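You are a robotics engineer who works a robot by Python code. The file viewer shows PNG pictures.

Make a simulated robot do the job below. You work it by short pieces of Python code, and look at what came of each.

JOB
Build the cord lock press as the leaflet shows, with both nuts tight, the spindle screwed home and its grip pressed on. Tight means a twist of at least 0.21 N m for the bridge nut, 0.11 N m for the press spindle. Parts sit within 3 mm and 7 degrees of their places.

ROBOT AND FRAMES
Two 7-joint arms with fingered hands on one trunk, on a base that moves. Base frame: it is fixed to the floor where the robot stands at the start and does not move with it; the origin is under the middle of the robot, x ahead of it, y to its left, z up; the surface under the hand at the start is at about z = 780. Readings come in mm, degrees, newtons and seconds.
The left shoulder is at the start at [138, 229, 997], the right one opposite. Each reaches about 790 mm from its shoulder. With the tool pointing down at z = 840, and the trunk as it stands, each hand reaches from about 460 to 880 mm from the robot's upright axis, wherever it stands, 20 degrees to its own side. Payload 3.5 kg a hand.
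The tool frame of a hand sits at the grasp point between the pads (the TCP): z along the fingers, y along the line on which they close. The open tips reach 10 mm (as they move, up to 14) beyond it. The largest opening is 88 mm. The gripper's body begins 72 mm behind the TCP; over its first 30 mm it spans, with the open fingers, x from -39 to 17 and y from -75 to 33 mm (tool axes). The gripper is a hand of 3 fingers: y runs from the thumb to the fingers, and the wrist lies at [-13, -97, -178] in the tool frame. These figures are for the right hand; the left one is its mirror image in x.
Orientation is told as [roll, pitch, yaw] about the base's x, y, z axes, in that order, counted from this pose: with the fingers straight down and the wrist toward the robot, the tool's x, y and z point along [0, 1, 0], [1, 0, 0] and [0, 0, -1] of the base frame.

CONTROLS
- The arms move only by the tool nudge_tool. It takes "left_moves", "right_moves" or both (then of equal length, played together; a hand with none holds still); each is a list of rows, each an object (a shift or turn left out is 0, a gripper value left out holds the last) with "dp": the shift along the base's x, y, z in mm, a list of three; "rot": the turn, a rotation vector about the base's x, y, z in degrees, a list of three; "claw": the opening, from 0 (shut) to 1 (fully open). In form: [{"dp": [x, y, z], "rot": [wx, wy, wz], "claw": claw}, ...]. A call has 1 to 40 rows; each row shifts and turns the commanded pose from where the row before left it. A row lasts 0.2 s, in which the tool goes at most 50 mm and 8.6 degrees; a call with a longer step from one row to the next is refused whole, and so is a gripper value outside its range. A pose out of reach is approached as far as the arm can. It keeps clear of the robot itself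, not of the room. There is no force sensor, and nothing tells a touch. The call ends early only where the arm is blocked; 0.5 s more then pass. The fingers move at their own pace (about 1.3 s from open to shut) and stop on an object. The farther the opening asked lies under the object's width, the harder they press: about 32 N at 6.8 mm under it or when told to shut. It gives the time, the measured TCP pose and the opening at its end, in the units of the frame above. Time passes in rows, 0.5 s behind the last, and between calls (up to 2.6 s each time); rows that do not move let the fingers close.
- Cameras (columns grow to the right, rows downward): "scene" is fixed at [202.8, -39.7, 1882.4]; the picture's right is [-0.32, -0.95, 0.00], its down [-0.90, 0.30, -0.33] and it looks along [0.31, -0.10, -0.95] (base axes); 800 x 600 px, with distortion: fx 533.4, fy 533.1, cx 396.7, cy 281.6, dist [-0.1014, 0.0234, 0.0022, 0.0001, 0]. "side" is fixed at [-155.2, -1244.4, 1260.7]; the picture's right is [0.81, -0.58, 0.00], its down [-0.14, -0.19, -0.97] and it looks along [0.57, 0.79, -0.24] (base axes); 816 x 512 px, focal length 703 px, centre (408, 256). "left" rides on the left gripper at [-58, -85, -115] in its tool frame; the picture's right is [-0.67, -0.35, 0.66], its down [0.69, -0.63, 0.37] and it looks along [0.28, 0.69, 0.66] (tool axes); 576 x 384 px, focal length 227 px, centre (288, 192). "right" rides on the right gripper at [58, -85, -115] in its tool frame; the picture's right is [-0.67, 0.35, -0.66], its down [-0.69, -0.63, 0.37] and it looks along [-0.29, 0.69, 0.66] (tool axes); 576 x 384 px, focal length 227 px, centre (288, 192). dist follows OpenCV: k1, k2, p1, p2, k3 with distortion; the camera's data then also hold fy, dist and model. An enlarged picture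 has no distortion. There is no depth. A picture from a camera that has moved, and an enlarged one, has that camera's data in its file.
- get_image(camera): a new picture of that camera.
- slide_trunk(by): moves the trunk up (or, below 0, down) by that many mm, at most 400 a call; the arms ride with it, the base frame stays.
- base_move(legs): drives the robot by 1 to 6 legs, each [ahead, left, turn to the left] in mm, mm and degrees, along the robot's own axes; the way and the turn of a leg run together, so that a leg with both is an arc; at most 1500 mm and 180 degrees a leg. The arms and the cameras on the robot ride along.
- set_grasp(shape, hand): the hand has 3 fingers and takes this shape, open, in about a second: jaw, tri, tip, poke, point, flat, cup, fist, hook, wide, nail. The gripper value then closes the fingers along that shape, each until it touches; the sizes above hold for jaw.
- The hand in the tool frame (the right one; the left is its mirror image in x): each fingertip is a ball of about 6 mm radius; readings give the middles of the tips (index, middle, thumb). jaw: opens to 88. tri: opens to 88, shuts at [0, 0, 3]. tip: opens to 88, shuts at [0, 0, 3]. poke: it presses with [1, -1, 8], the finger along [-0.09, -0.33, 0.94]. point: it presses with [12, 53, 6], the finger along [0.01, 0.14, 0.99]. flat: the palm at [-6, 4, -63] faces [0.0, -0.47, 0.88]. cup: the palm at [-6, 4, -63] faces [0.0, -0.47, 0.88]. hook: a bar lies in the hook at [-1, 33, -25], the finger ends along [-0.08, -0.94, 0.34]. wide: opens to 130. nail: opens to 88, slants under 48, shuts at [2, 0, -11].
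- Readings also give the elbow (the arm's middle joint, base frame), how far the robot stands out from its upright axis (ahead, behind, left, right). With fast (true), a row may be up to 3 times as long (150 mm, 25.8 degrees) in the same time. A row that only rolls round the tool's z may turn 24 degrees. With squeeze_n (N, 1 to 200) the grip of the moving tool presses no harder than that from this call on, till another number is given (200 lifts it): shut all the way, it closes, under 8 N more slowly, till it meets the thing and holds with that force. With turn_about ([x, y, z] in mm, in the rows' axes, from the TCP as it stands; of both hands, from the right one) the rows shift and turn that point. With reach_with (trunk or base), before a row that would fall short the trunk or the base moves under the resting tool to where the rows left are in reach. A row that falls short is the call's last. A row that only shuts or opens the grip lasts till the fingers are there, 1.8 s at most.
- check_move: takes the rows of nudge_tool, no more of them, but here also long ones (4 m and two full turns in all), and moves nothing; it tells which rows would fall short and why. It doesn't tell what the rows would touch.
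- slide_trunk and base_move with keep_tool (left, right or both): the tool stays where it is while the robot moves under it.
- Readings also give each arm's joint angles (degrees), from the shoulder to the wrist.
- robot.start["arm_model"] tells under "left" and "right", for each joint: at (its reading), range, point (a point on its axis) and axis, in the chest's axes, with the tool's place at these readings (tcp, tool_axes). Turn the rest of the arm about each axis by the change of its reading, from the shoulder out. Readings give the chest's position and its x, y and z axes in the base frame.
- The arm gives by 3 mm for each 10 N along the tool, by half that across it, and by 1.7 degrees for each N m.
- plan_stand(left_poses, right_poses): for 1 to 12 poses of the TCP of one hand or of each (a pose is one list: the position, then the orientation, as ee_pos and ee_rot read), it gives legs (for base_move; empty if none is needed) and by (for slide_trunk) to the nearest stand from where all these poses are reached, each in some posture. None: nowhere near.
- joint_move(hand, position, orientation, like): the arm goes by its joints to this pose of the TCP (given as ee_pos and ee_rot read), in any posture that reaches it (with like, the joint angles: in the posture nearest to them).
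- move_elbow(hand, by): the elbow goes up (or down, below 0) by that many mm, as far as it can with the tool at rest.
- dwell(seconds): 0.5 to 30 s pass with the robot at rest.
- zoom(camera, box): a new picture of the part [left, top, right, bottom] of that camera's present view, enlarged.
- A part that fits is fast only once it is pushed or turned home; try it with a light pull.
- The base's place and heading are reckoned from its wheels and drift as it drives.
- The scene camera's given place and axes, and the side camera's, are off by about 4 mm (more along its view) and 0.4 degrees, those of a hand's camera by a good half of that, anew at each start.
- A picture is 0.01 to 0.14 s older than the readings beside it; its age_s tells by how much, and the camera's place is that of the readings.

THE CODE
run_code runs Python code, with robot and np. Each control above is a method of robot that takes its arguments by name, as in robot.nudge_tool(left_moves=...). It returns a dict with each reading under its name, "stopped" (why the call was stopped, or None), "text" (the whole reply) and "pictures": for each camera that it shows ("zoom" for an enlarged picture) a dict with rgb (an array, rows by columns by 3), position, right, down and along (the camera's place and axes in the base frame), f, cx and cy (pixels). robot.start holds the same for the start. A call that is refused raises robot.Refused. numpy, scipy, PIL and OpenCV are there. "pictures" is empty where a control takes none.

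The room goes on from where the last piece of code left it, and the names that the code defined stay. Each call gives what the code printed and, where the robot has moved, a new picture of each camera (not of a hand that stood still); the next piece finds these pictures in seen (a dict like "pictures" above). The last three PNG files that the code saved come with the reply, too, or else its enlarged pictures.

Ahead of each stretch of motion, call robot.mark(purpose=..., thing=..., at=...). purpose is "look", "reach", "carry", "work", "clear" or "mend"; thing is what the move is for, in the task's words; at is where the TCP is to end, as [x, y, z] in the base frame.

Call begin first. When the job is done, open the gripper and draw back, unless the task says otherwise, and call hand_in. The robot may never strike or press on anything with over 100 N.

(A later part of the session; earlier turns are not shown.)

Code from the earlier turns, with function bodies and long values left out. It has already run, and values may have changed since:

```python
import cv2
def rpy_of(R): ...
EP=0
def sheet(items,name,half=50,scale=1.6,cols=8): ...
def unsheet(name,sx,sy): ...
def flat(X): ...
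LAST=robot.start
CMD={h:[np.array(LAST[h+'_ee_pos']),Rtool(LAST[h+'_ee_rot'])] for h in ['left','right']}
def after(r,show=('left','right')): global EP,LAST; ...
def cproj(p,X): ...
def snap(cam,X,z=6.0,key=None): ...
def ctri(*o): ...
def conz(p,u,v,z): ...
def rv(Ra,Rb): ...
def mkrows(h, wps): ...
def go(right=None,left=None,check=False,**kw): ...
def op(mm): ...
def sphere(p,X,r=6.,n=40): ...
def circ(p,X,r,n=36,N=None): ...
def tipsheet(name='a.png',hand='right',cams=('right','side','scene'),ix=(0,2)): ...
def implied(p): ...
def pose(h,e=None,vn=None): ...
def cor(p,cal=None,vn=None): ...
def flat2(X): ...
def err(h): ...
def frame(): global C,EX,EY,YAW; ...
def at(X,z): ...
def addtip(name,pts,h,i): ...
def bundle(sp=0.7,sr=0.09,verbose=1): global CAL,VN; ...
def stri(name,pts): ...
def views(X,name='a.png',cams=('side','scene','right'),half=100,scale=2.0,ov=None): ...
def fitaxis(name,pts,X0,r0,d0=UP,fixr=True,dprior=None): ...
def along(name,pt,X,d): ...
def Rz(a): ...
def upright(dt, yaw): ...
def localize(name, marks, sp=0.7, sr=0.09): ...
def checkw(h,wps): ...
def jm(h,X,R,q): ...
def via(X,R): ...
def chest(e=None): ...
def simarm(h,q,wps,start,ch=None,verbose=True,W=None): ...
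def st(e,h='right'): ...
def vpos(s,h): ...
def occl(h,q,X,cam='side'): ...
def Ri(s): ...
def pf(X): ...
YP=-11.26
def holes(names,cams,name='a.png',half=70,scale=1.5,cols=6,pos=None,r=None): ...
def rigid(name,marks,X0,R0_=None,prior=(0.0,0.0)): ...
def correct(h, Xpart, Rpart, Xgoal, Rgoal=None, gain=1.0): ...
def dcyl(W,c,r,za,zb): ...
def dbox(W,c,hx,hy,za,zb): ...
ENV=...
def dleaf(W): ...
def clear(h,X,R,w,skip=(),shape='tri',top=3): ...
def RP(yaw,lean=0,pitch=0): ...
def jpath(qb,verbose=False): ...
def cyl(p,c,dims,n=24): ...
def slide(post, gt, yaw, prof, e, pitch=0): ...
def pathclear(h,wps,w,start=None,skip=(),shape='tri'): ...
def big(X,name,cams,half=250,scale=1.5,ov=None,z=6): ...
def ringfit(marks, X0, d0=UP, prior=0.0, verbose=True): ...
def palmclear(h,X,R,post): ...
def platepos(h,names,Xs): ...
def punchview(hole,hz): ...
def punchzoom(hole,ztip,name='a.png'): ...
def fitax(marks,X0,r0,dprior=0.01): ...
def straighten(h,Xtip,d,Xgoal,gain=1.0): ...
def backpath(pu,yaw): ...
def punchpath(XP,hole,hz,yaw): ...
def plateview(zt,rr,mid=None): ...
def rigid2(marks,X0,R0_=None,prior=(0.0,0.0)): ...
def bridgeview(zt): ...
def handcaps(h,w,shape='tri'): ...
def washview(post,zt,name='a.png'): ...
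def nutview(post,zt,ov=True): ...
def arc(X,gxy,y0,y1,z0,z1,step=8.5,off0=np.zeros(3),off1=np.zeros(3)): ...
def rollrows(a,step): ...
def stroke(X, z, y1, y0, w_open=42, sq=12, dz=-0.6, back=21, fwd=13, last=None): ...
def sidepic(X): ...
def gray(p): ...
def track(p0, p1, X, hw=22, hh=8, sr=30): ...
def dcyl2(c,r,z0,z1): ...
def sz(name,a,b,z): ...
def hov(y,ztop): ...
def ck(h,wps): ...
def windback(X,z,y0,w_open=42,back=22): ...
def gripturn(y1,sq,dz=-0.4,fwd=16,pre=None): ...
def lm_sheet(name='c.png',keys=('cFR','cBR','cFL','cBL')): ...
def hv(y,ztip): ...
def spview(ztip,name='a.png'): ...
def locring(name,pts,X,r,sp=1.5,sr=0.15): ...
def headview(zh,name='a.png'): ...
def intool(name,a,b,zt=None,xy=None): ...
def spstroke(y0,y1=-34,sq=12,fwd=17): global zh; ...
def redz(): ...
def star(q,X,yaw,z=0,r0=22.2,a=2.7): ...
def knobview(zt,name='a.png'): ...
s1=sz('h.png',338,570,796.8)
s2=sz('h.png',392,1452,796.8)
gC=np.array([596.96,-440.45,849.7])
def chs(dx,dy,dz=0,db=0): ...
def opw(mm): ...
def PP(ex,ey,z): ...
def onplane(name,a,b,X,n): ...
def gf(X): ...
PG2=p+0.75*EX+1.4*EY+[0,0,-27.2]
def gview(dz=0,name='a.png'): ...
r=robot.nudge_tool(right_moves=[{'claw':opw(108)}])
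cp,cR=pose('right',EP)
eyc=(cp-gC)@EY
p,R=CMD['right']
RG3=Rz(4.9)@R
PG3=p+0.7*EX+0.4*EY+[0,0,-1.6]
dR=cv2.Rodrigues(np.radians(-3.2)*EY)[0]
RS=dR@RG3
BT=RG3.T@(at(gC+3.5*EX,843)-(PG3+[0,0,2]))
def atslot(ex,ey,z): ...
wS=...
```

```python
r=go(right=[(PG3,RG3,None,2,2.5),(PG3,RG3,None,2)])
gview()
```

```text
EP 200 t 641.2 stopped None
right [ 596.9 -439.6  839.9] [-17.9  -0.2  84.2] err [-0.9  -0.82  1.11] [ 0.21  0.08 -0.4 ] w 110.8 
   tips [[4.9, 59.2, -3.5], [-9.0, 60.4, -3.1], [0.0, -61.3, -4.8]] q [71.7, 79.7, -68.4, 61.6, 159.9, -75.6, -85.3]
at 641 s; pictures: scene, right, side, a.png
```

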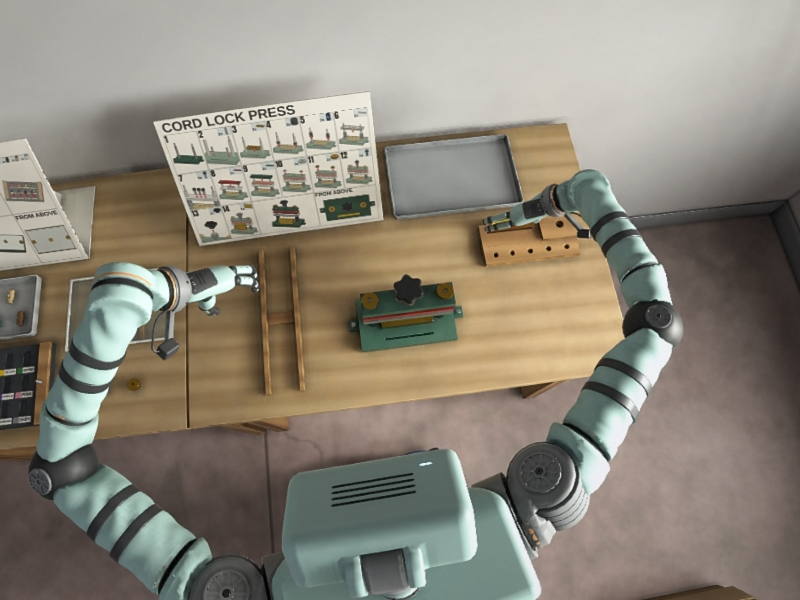

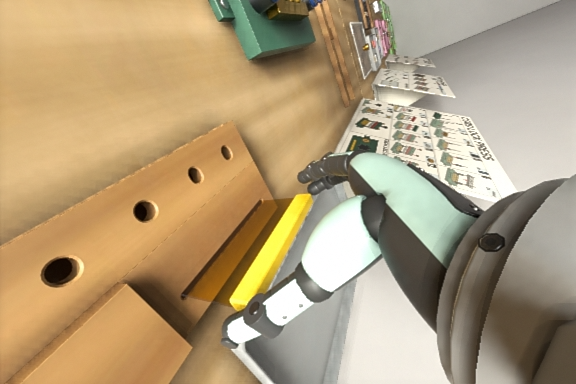

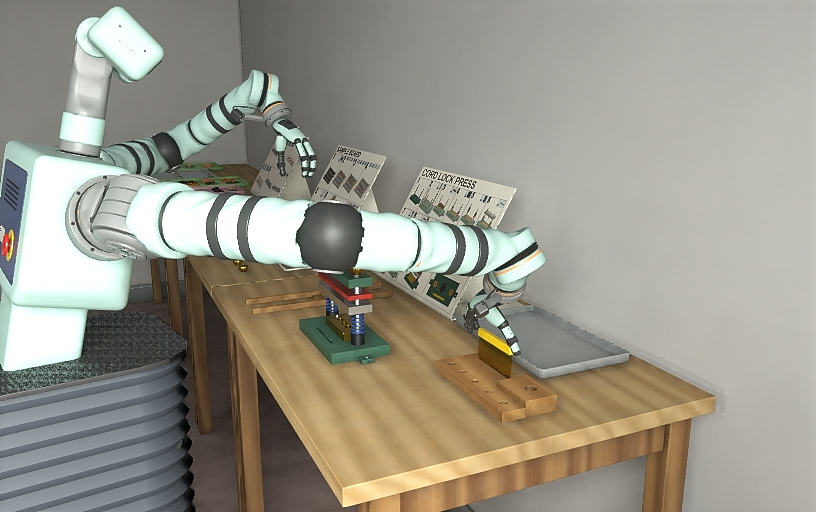

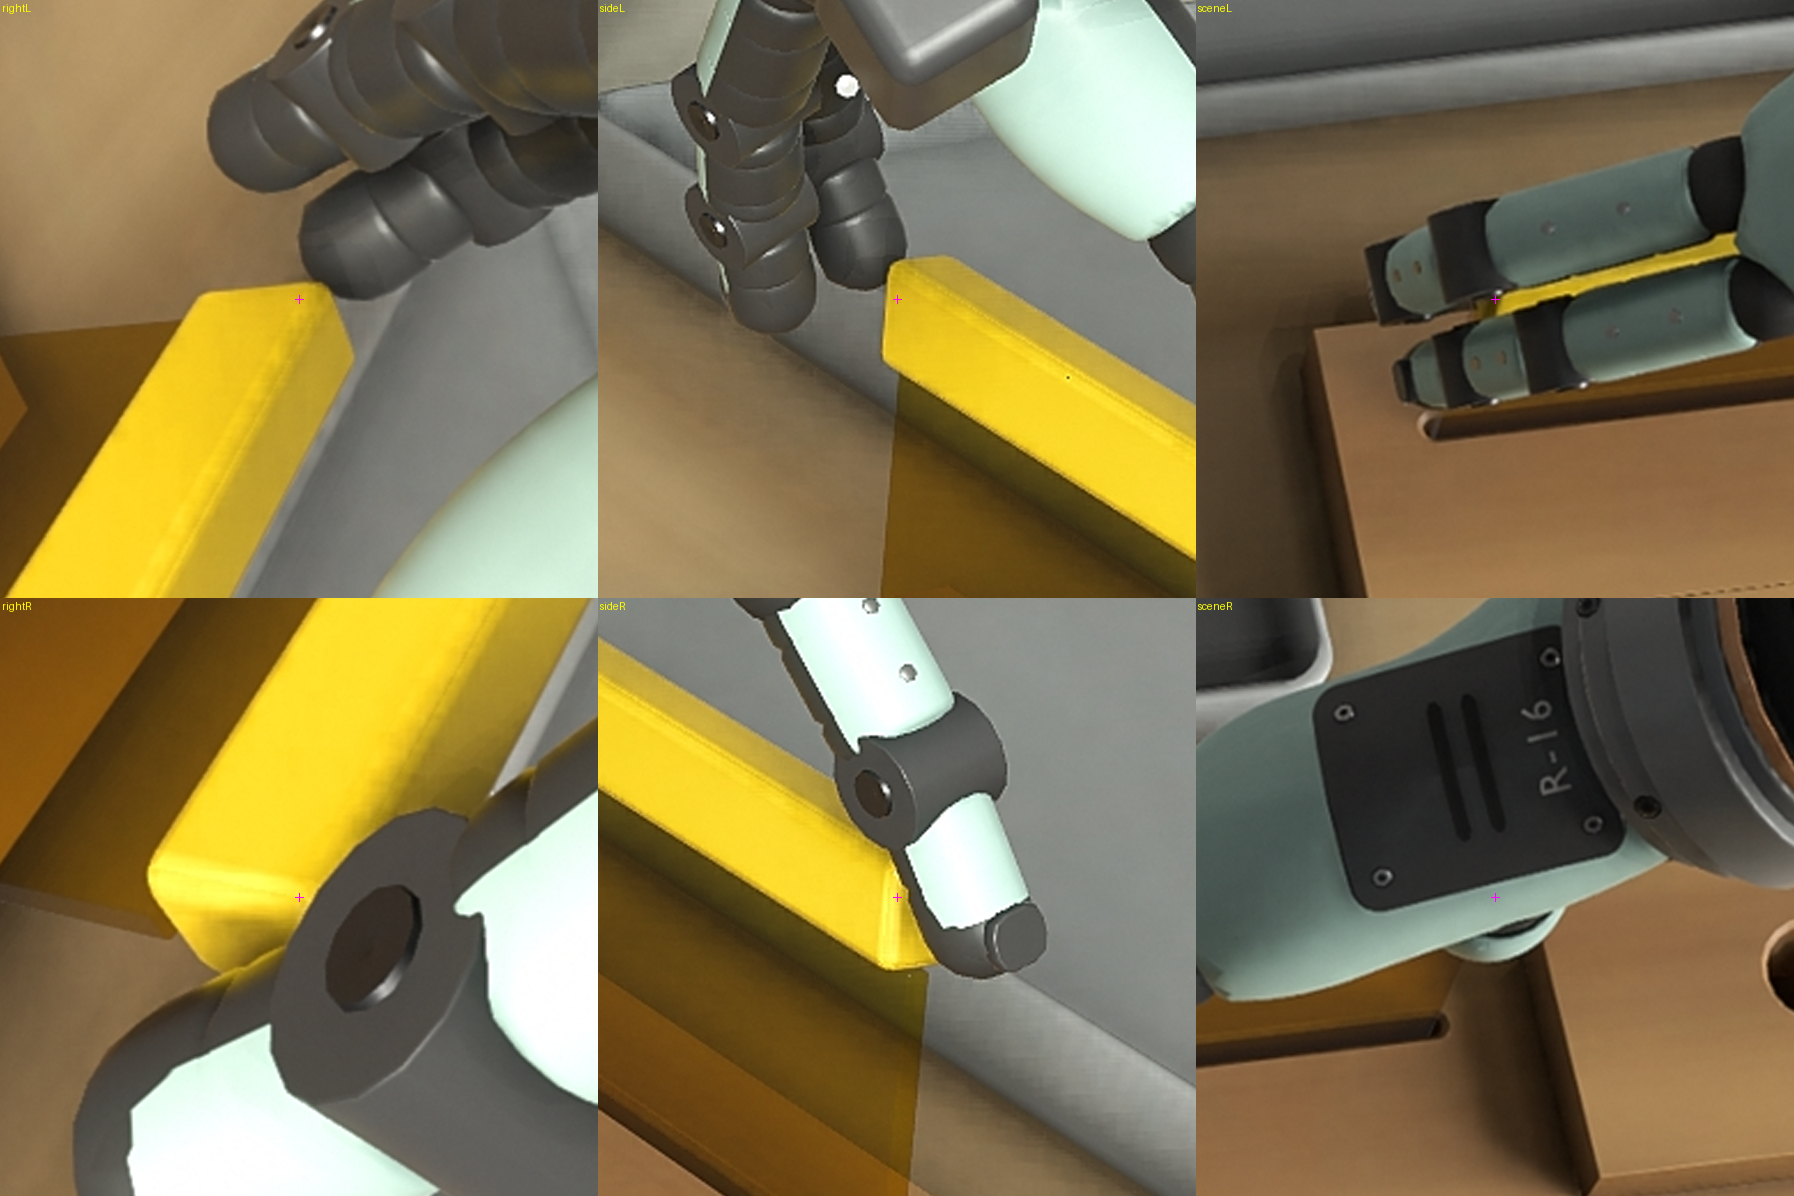

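```python
p,R=CMD['right'];p2=p+0.5*EX
r=go(right=[(p2,R,None,2),(p2,R,opw(90),2)],squeeze_n=14)
gview()
```

```text
EP 201 t 642.7 stopped None
right [ 597.1 -441.7  842.3] [-17.9  -0.2  84.3] err [-1.19 -2.82  3.51] [ 0.21  0.08 -0.3 ] w 91.8 
   tips [[4.5, 35.8, 6.1], [-10.1, 56.1, 1.6], [-0.4, -51.5, 0.2]] q [71.7, 79.7, -68.3, 61.3, 160.0, -75.9, -85.3]
at 643 s; pictures: scene, right, side, a.png
```

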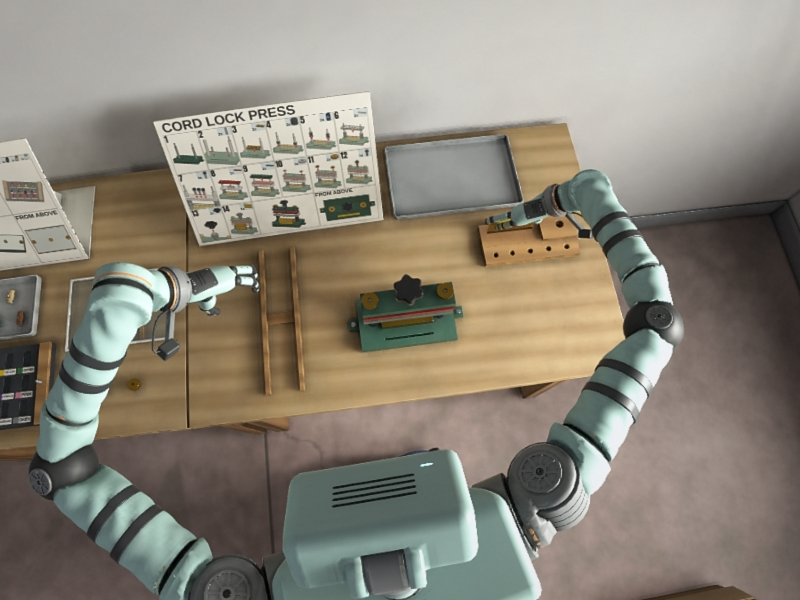

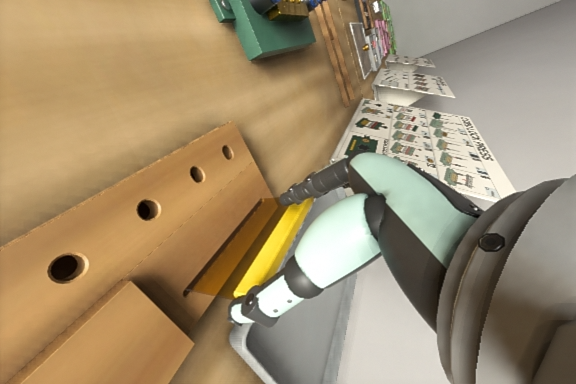

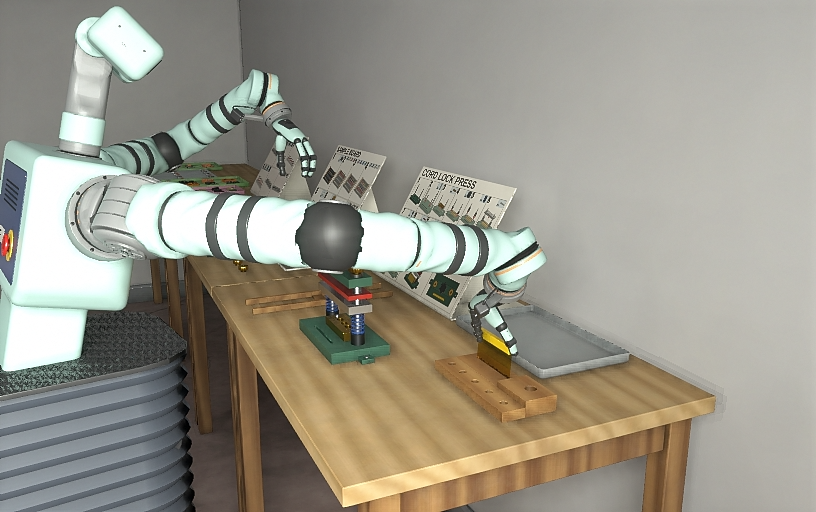

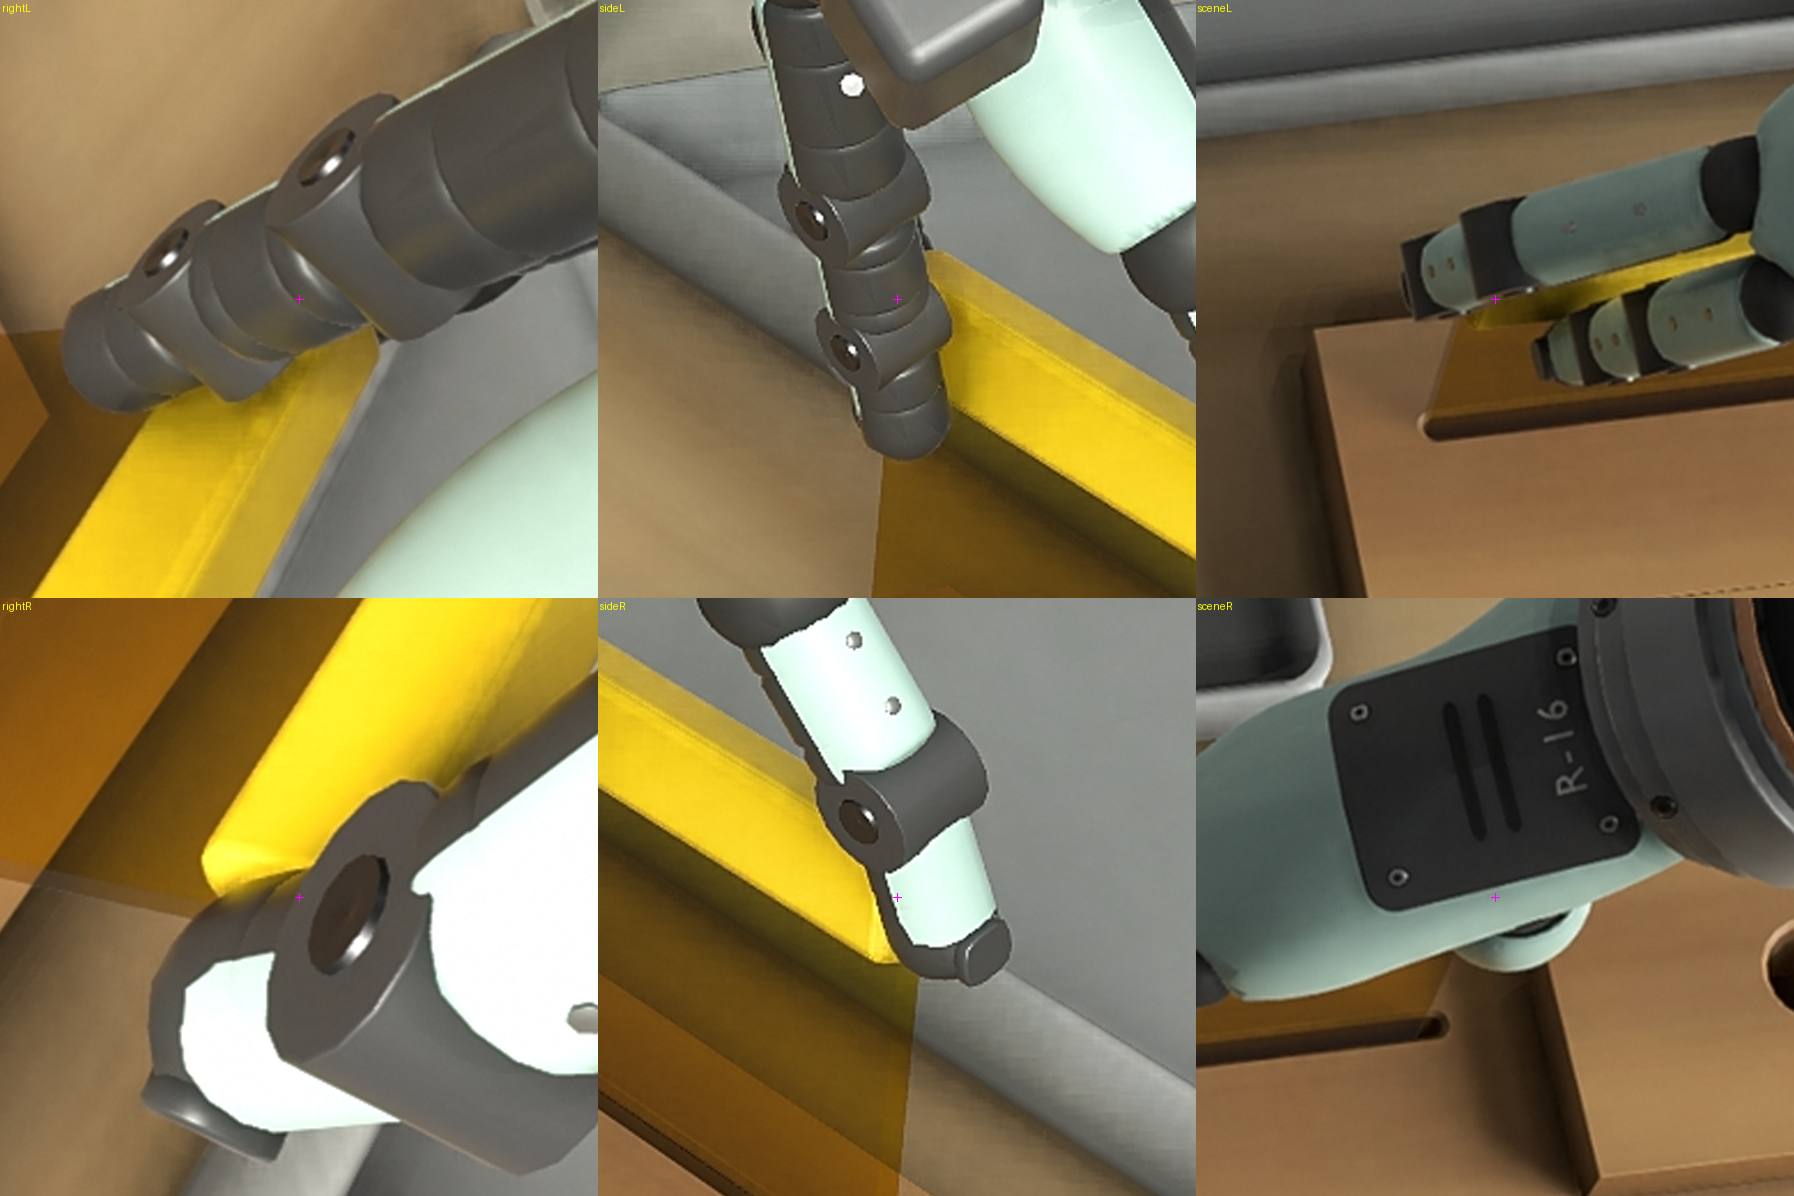

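```python
p,R=CMD['right']
robot.mark(purpose='carry',thing='guard',at=[float(a) for a in atslot(-41.9,0,847)])
p1=p-3.5*EY+[0,0,2];p2=p1+[0,0,17]+0.9*EX
r=go(right=[(p1,R,None,2),(p2,R,None,3.5),(p2,R,None,2)])
def gview2(Xc,name='a.png',cams=(('side',6),('right',2.0),('scene',6))):
    it=[]
    for c,z in cams:
        q=snap(c,Xc,z=z)
        if q is not None: it.append((q,cproj(q,Xc),c,[]))
    sheet(it,name,half=190,scale=2.4,cols=2)
gview2(at(gC,838))
```

```text
EP 202 t 645.0 stopped None
right [ 597.6 -444.2  859.9] [-17.9  -0.2  84.2] err [-0.89 -1.71  2.11] [ 0.21  0.08 -0.4 ] w 90.7 
   tips [[5.2, 44.6, 3.8], [-9.3, 54.0, 2.1], [0.1, -53.8, -0.8]] q [64.0, 78.0, -49.8, 61.3, 151.5, -83.8, -76.6]
at 645 s; pictures: scene, right, side, a.png
```

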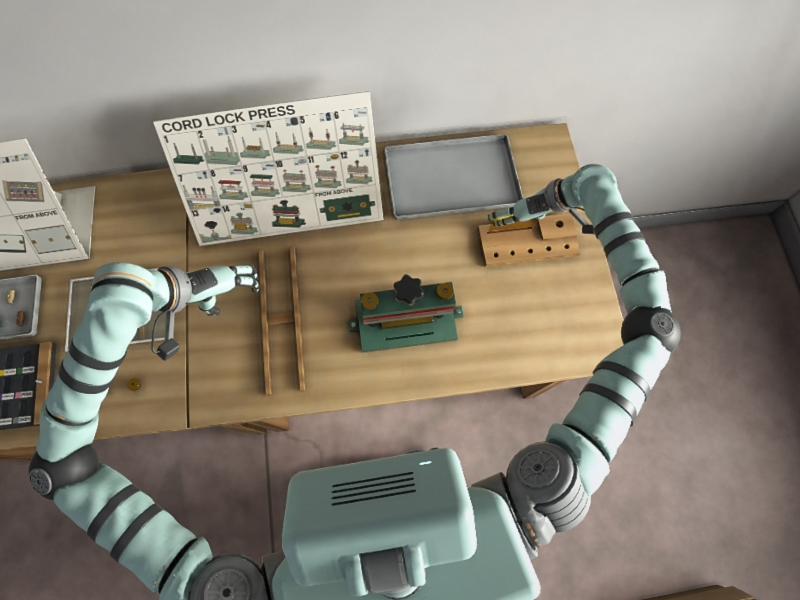

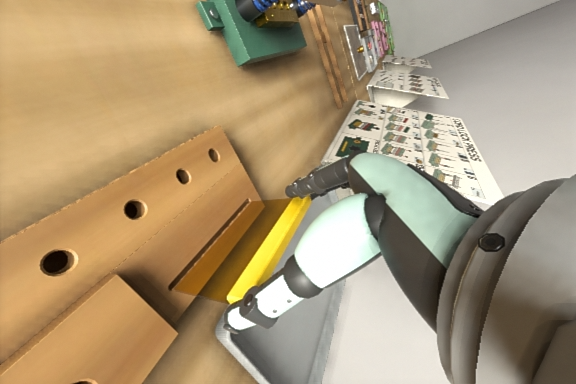

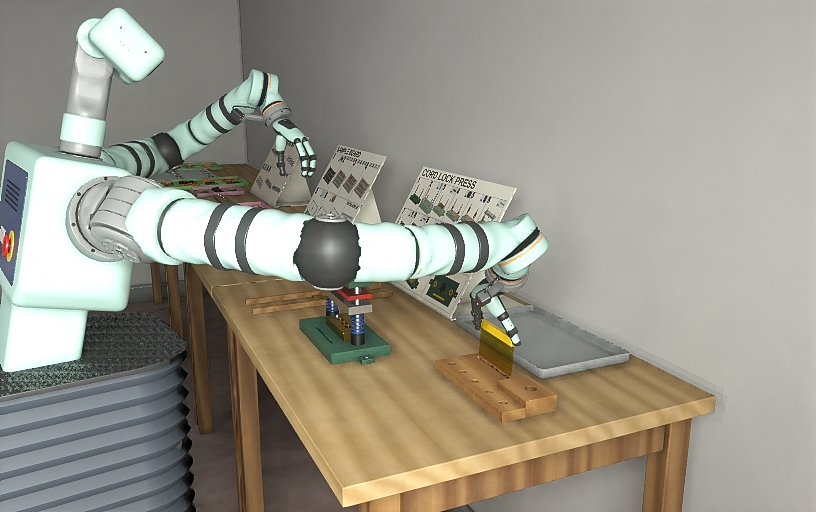

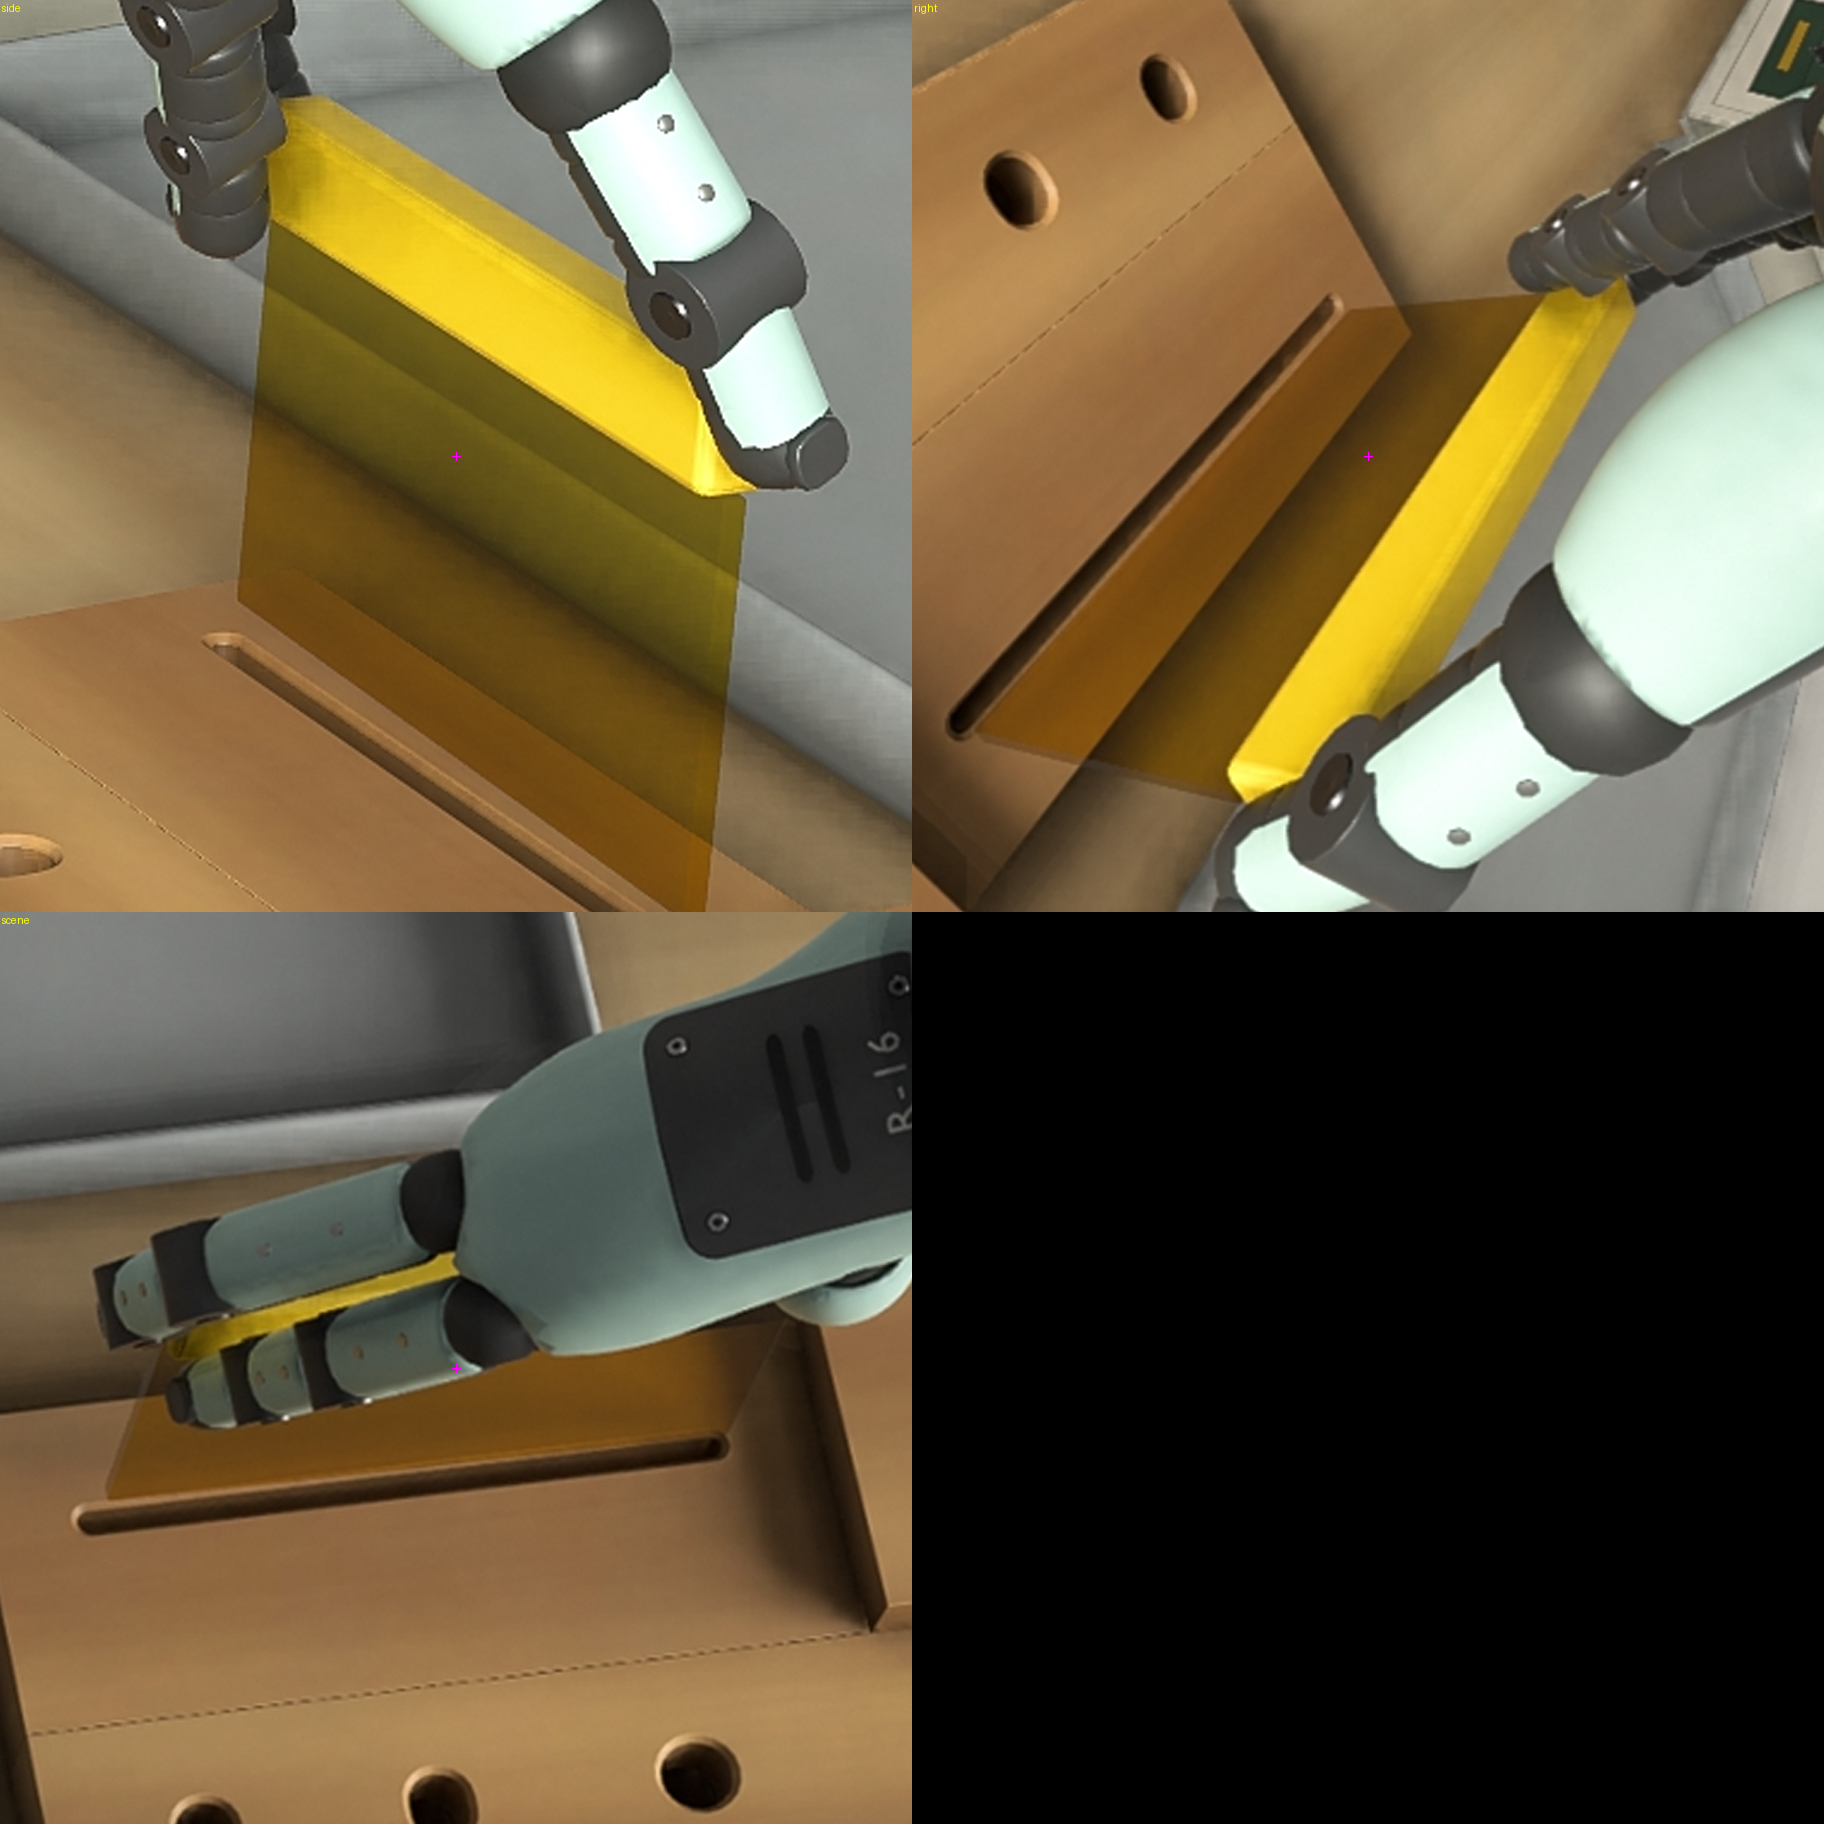

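```python
def gs(X): return gf(X)
FL,res=stri('a.png',[(238,599),(108,1498)]);print('FL',gf(FL),res)
# tie the hand camera to the rack's slot ends
localize('a.png',[(1338,294,at(s1,796.8)),(951,738,at(s2,796.8))],sp=1.5,sr=0.2)
FL2,res=stri('a.png',[(238,599),(108,1498),(1349,309)]);print('FL',gf(FL2),res)
FR,res=stri('a.png',[(980,733),(724,1434)]);print('FR',gf(FR),res,np.linalg.norm(FL2-FR))
ey=(FL2-gC)@EY
a=onplane('a.png',238,599,gC+ey*EY,EY);b=onplane('a.png',270,228,gC+ey*EY,EY);print('L edge',gf(a),gf(b),np.degrees(np.arctan2((b-a)@EX,(b-a)[2])))
a=onplane('a.png',706,905,gC+(ey-97)*EY,EY);b=onplane('a.png',745,502,gC+(ey-97)*EY,EY);print('R edge',gf(a),gf(b),np.degrees(np.arctan2((b-a)@EX,(b-a)[2])))
print('bar top L back',gf(onplane('a.png',327,97,gC+ey*EY,EY)),'bar R front bottom',gf(onplane('a.png',703,494,gC+(ey-97)*EY,EY)))
q=snap('side',at(gC-49*EY,815));sheet([(q,cproj(q,at(gC-49*EY,815)),'',[])],'b.png',half=110,scale=3.5,cols=1)
```

```text
FL [  0.45  48.21 802.81] [0.19, 0.19]
loc ('right', 202) [ 0.21  1.09  0.03  0.1  -0.02 -0.18] [ 1.1  1.2 -0.6 -0.9]
FL [  0.45  48.1  802.64] [0.26, 0.24, 0.26]
FR [  0.48 -51.2  800.65] [0.44, 0.44] 99.32086281679388
L edge [  0.18  48.1  802.81] [  3.14  48.1  849.31] 3.6327012071872766
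R edge [  3.96 -48.9  801.4 ] [  6.92 -48.9  848.72] 3.587336054842797
bar top L back [ 10.44  48.1  864.66] bar R front bottom [  1.4  -48.9  850.54]
at 645 s; pictures: b.png
```

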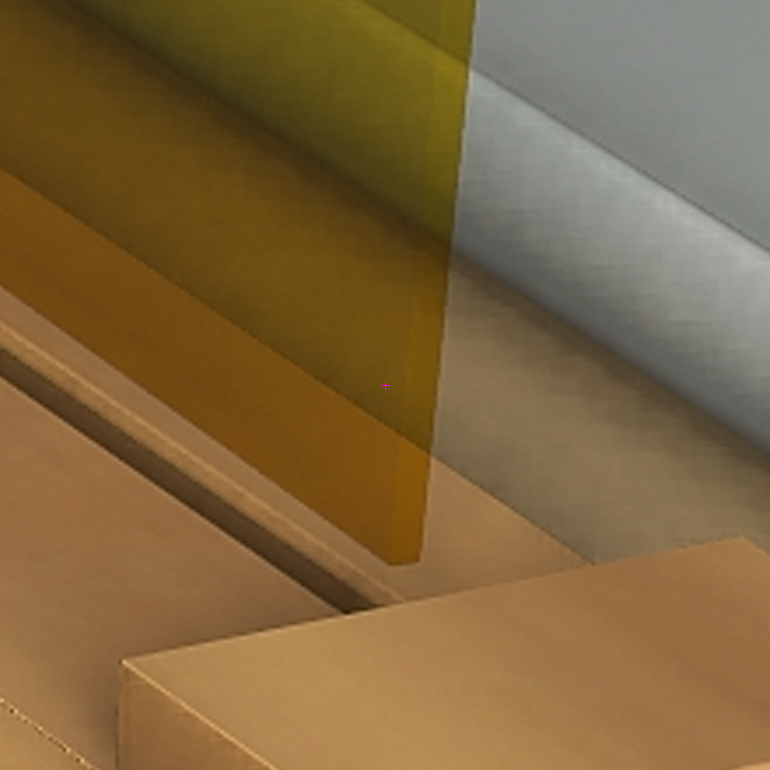

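```python
Xg=at(gC,838);A0_=snap('side',Xg);B0_=snap('right',Xg,z=2)
r=robot.dwell(seconds=1.5);after(r,['right'])
A1_=snap('side',Xg);B1_=snap('right',Xg,z=2)
print('L corner',track(A0_,A1_,FL2,hw=10,hh=10,sr=12),'bar R',track(A0_,A1_,at(gC+1.4*EX-49*EY,850.5),hw=10,hh=8,sr=12),'thumb',track(A0_,A1_,at(gC+5*EX-62*EY,870),hw=14,hh=14,sr=12))
print('thumb ball',gf(onplane('a.png',778,443,gC-56*EY,EY)),'index ball',gf(onplane('a.png',223,212,gC+42*EY,EY)))
it=[]
for X in (at(gC+5*EX+48*EY,860),at(gC+5*EX-49*EY,860)):
    for c,z in (('side',6),('left',6),('right',4)):
        q=snap(c,X,z=z)
        if q is not None: it.append((q,cproj(q,X),c,[]))
sheet(it,'b.png',half=100,scale=3,cols=3)
```

```text
EP 203 t 646.5 stopped None
right [ 597.9 -444.1  859.6] [-17.9  -0.2  84.2] err [-0.59 -1.61  1.81] [ 0.21  0.08 -0.4 ] w 90.1 
   tips [[5.0, 41.3, 4.8], [-9.1, 53.1, 3.1], [0.0, -52.7, 0.0]] q [64.1, 77.9, -49.8, 61.3, 151.5, -83.9, -76.6]
L corner (np.float64(-0.6130592845873857), 0.9888595342636108) bar R (np.float64(-0.07031507421346969), 0.9950763583183289) thumb (np.float64(-0.691506141768875), 0.9982523918151855)
thumb ball [  6.16 -56.   858.25] index ball [ -6.96  42.   854.8 ]
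at 646 s; pictures: scene, side, b.png
```

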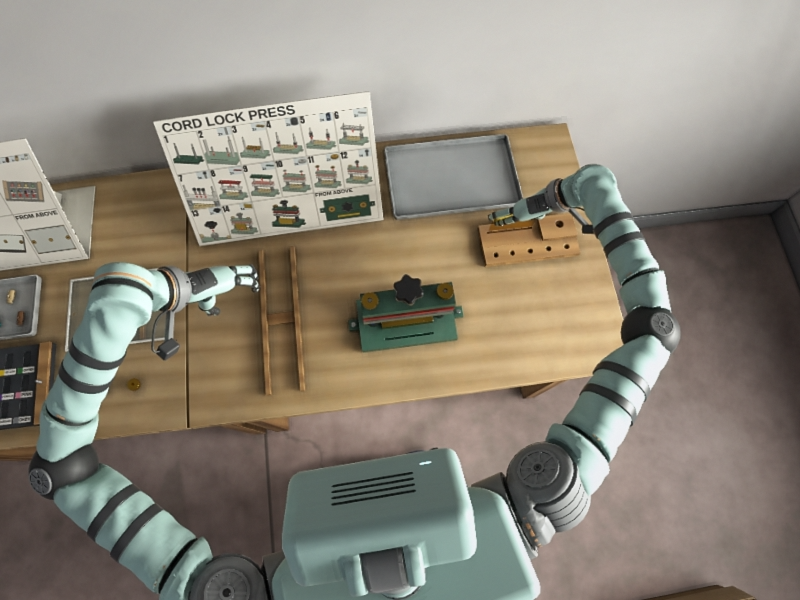

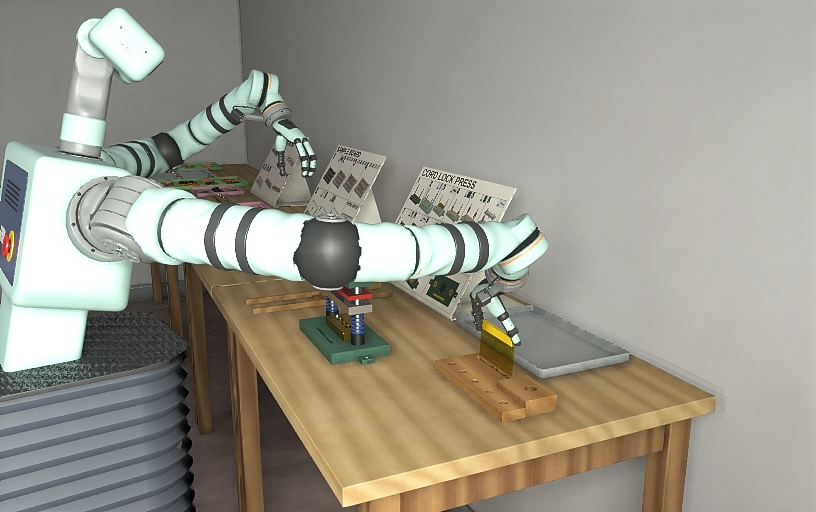

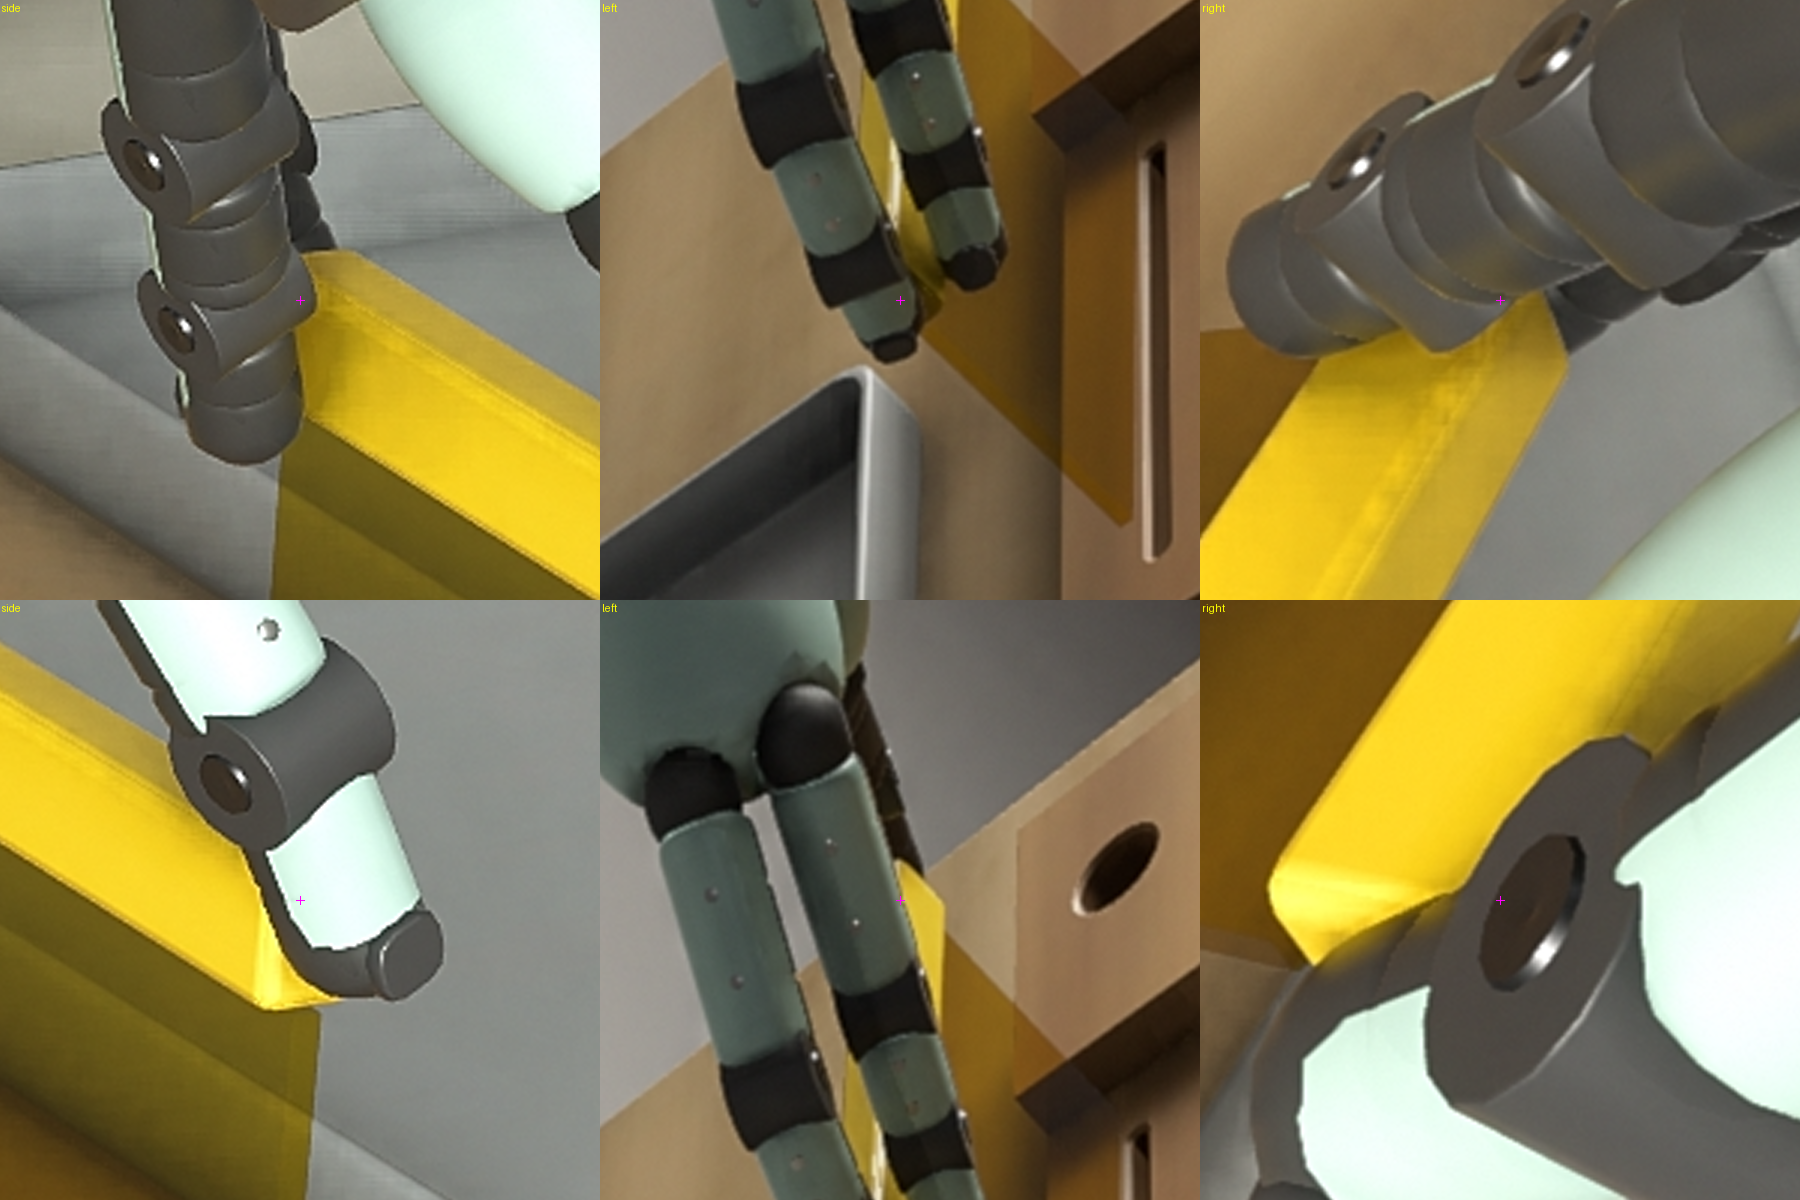

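```python
Xb=at(gC+2.0*EX-0.8*EY,801.6);Rb=cv2.Rodrigues(np.radians(0.4)*EX)[0]@cv2.Rodrigues(np.radians(3.6)*EY)[0]@Rz(YP)
print('up of guard',(Rb[:,2]@EX).round(3),(Rb[:,2]@EY).round(3))
p,R=CMD['right']
def gpose(ex,ey,z): return correct('right',Xb,Rb,PP(ex,ey,z))
a1,RS=gpose(-54,-172,824);a2,_=gpose(-52,-22,818);a3,_=gpose(-43.5,-2,809);a4,_=gpose(-41.9,0,804)
w=[(p+[-4,2,12],R,None,7),(p+[-40,25,24],R,None,24),(a1,RS,None,36),(a2,RS,None,32),(a3,RS,None,12),(a4,RS,None,3),(a4,RS,None,3)]
print(rpy_of(RS),a4);t=ck('right',w+[(a4-[0,0,16],RS)]);print(t[:300]);pathclear('right',w,98,skip=('guard',))
def slotview(zb,name='a.png',sc=2.6):
    it=[]
    for ey,n in ((49,'L'),(-49,'R')):
        X=PP(-41.9,ey,zb)
        for c,z in (('side',6),('right',5),('left',6)):
            q=snap(c,X,z=z)
            if q is not None: it.append((q,cproj(q,X),c+n,[]))
    sheet(it,name,half=115,scale=sc,cols=3)
if 'every row' in t:
    del ENV['guard'];r=go(right=w);slotview(804)
```

```text
up of guard 0.063 -0.007
[-21.54    0.766  84.564] [ 435.444 -147.23   860.079]
every row is in reach
   [ 594. -440.  870.] (55.5, 'rack', np.float64(0.5))
   [ 558. -417.  882.] (63.2, 'rack', np.float64(0.14))
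   [ 390. -314.  880.] (32.6, 'red', np.float64(0.88))
   [ 421. -167.  874.] (19.9, 'grey', np.float64(1.0))
   [ 433. -149.  865.] (11.4, 'grey', np.float64(1.0))
   [ 435. -147.  860.] (10.4, 'grey', np.float64(1.0))
   [ 435. -147.  860.] (10.4, 'grey', np.float64(1.0))
EP 204 t 651.6 stopped None
right [ 435.4 -147.4  862.3] [-21.5   0.7  84.2] err [-0.04 -0.17  2.22] [ 0.07  0.03 -0.36] w 91.1 
   tips [[5.2, 37.1, 6.4], [-8.9, 55.4, 2.5], [0.0, -51.2, 0.4]] q [51.9, 73.0, -39.2, 136.0, 88.4, -65.3, -0.9]
at 652 s; pictures: scene, right, side, a.png
```

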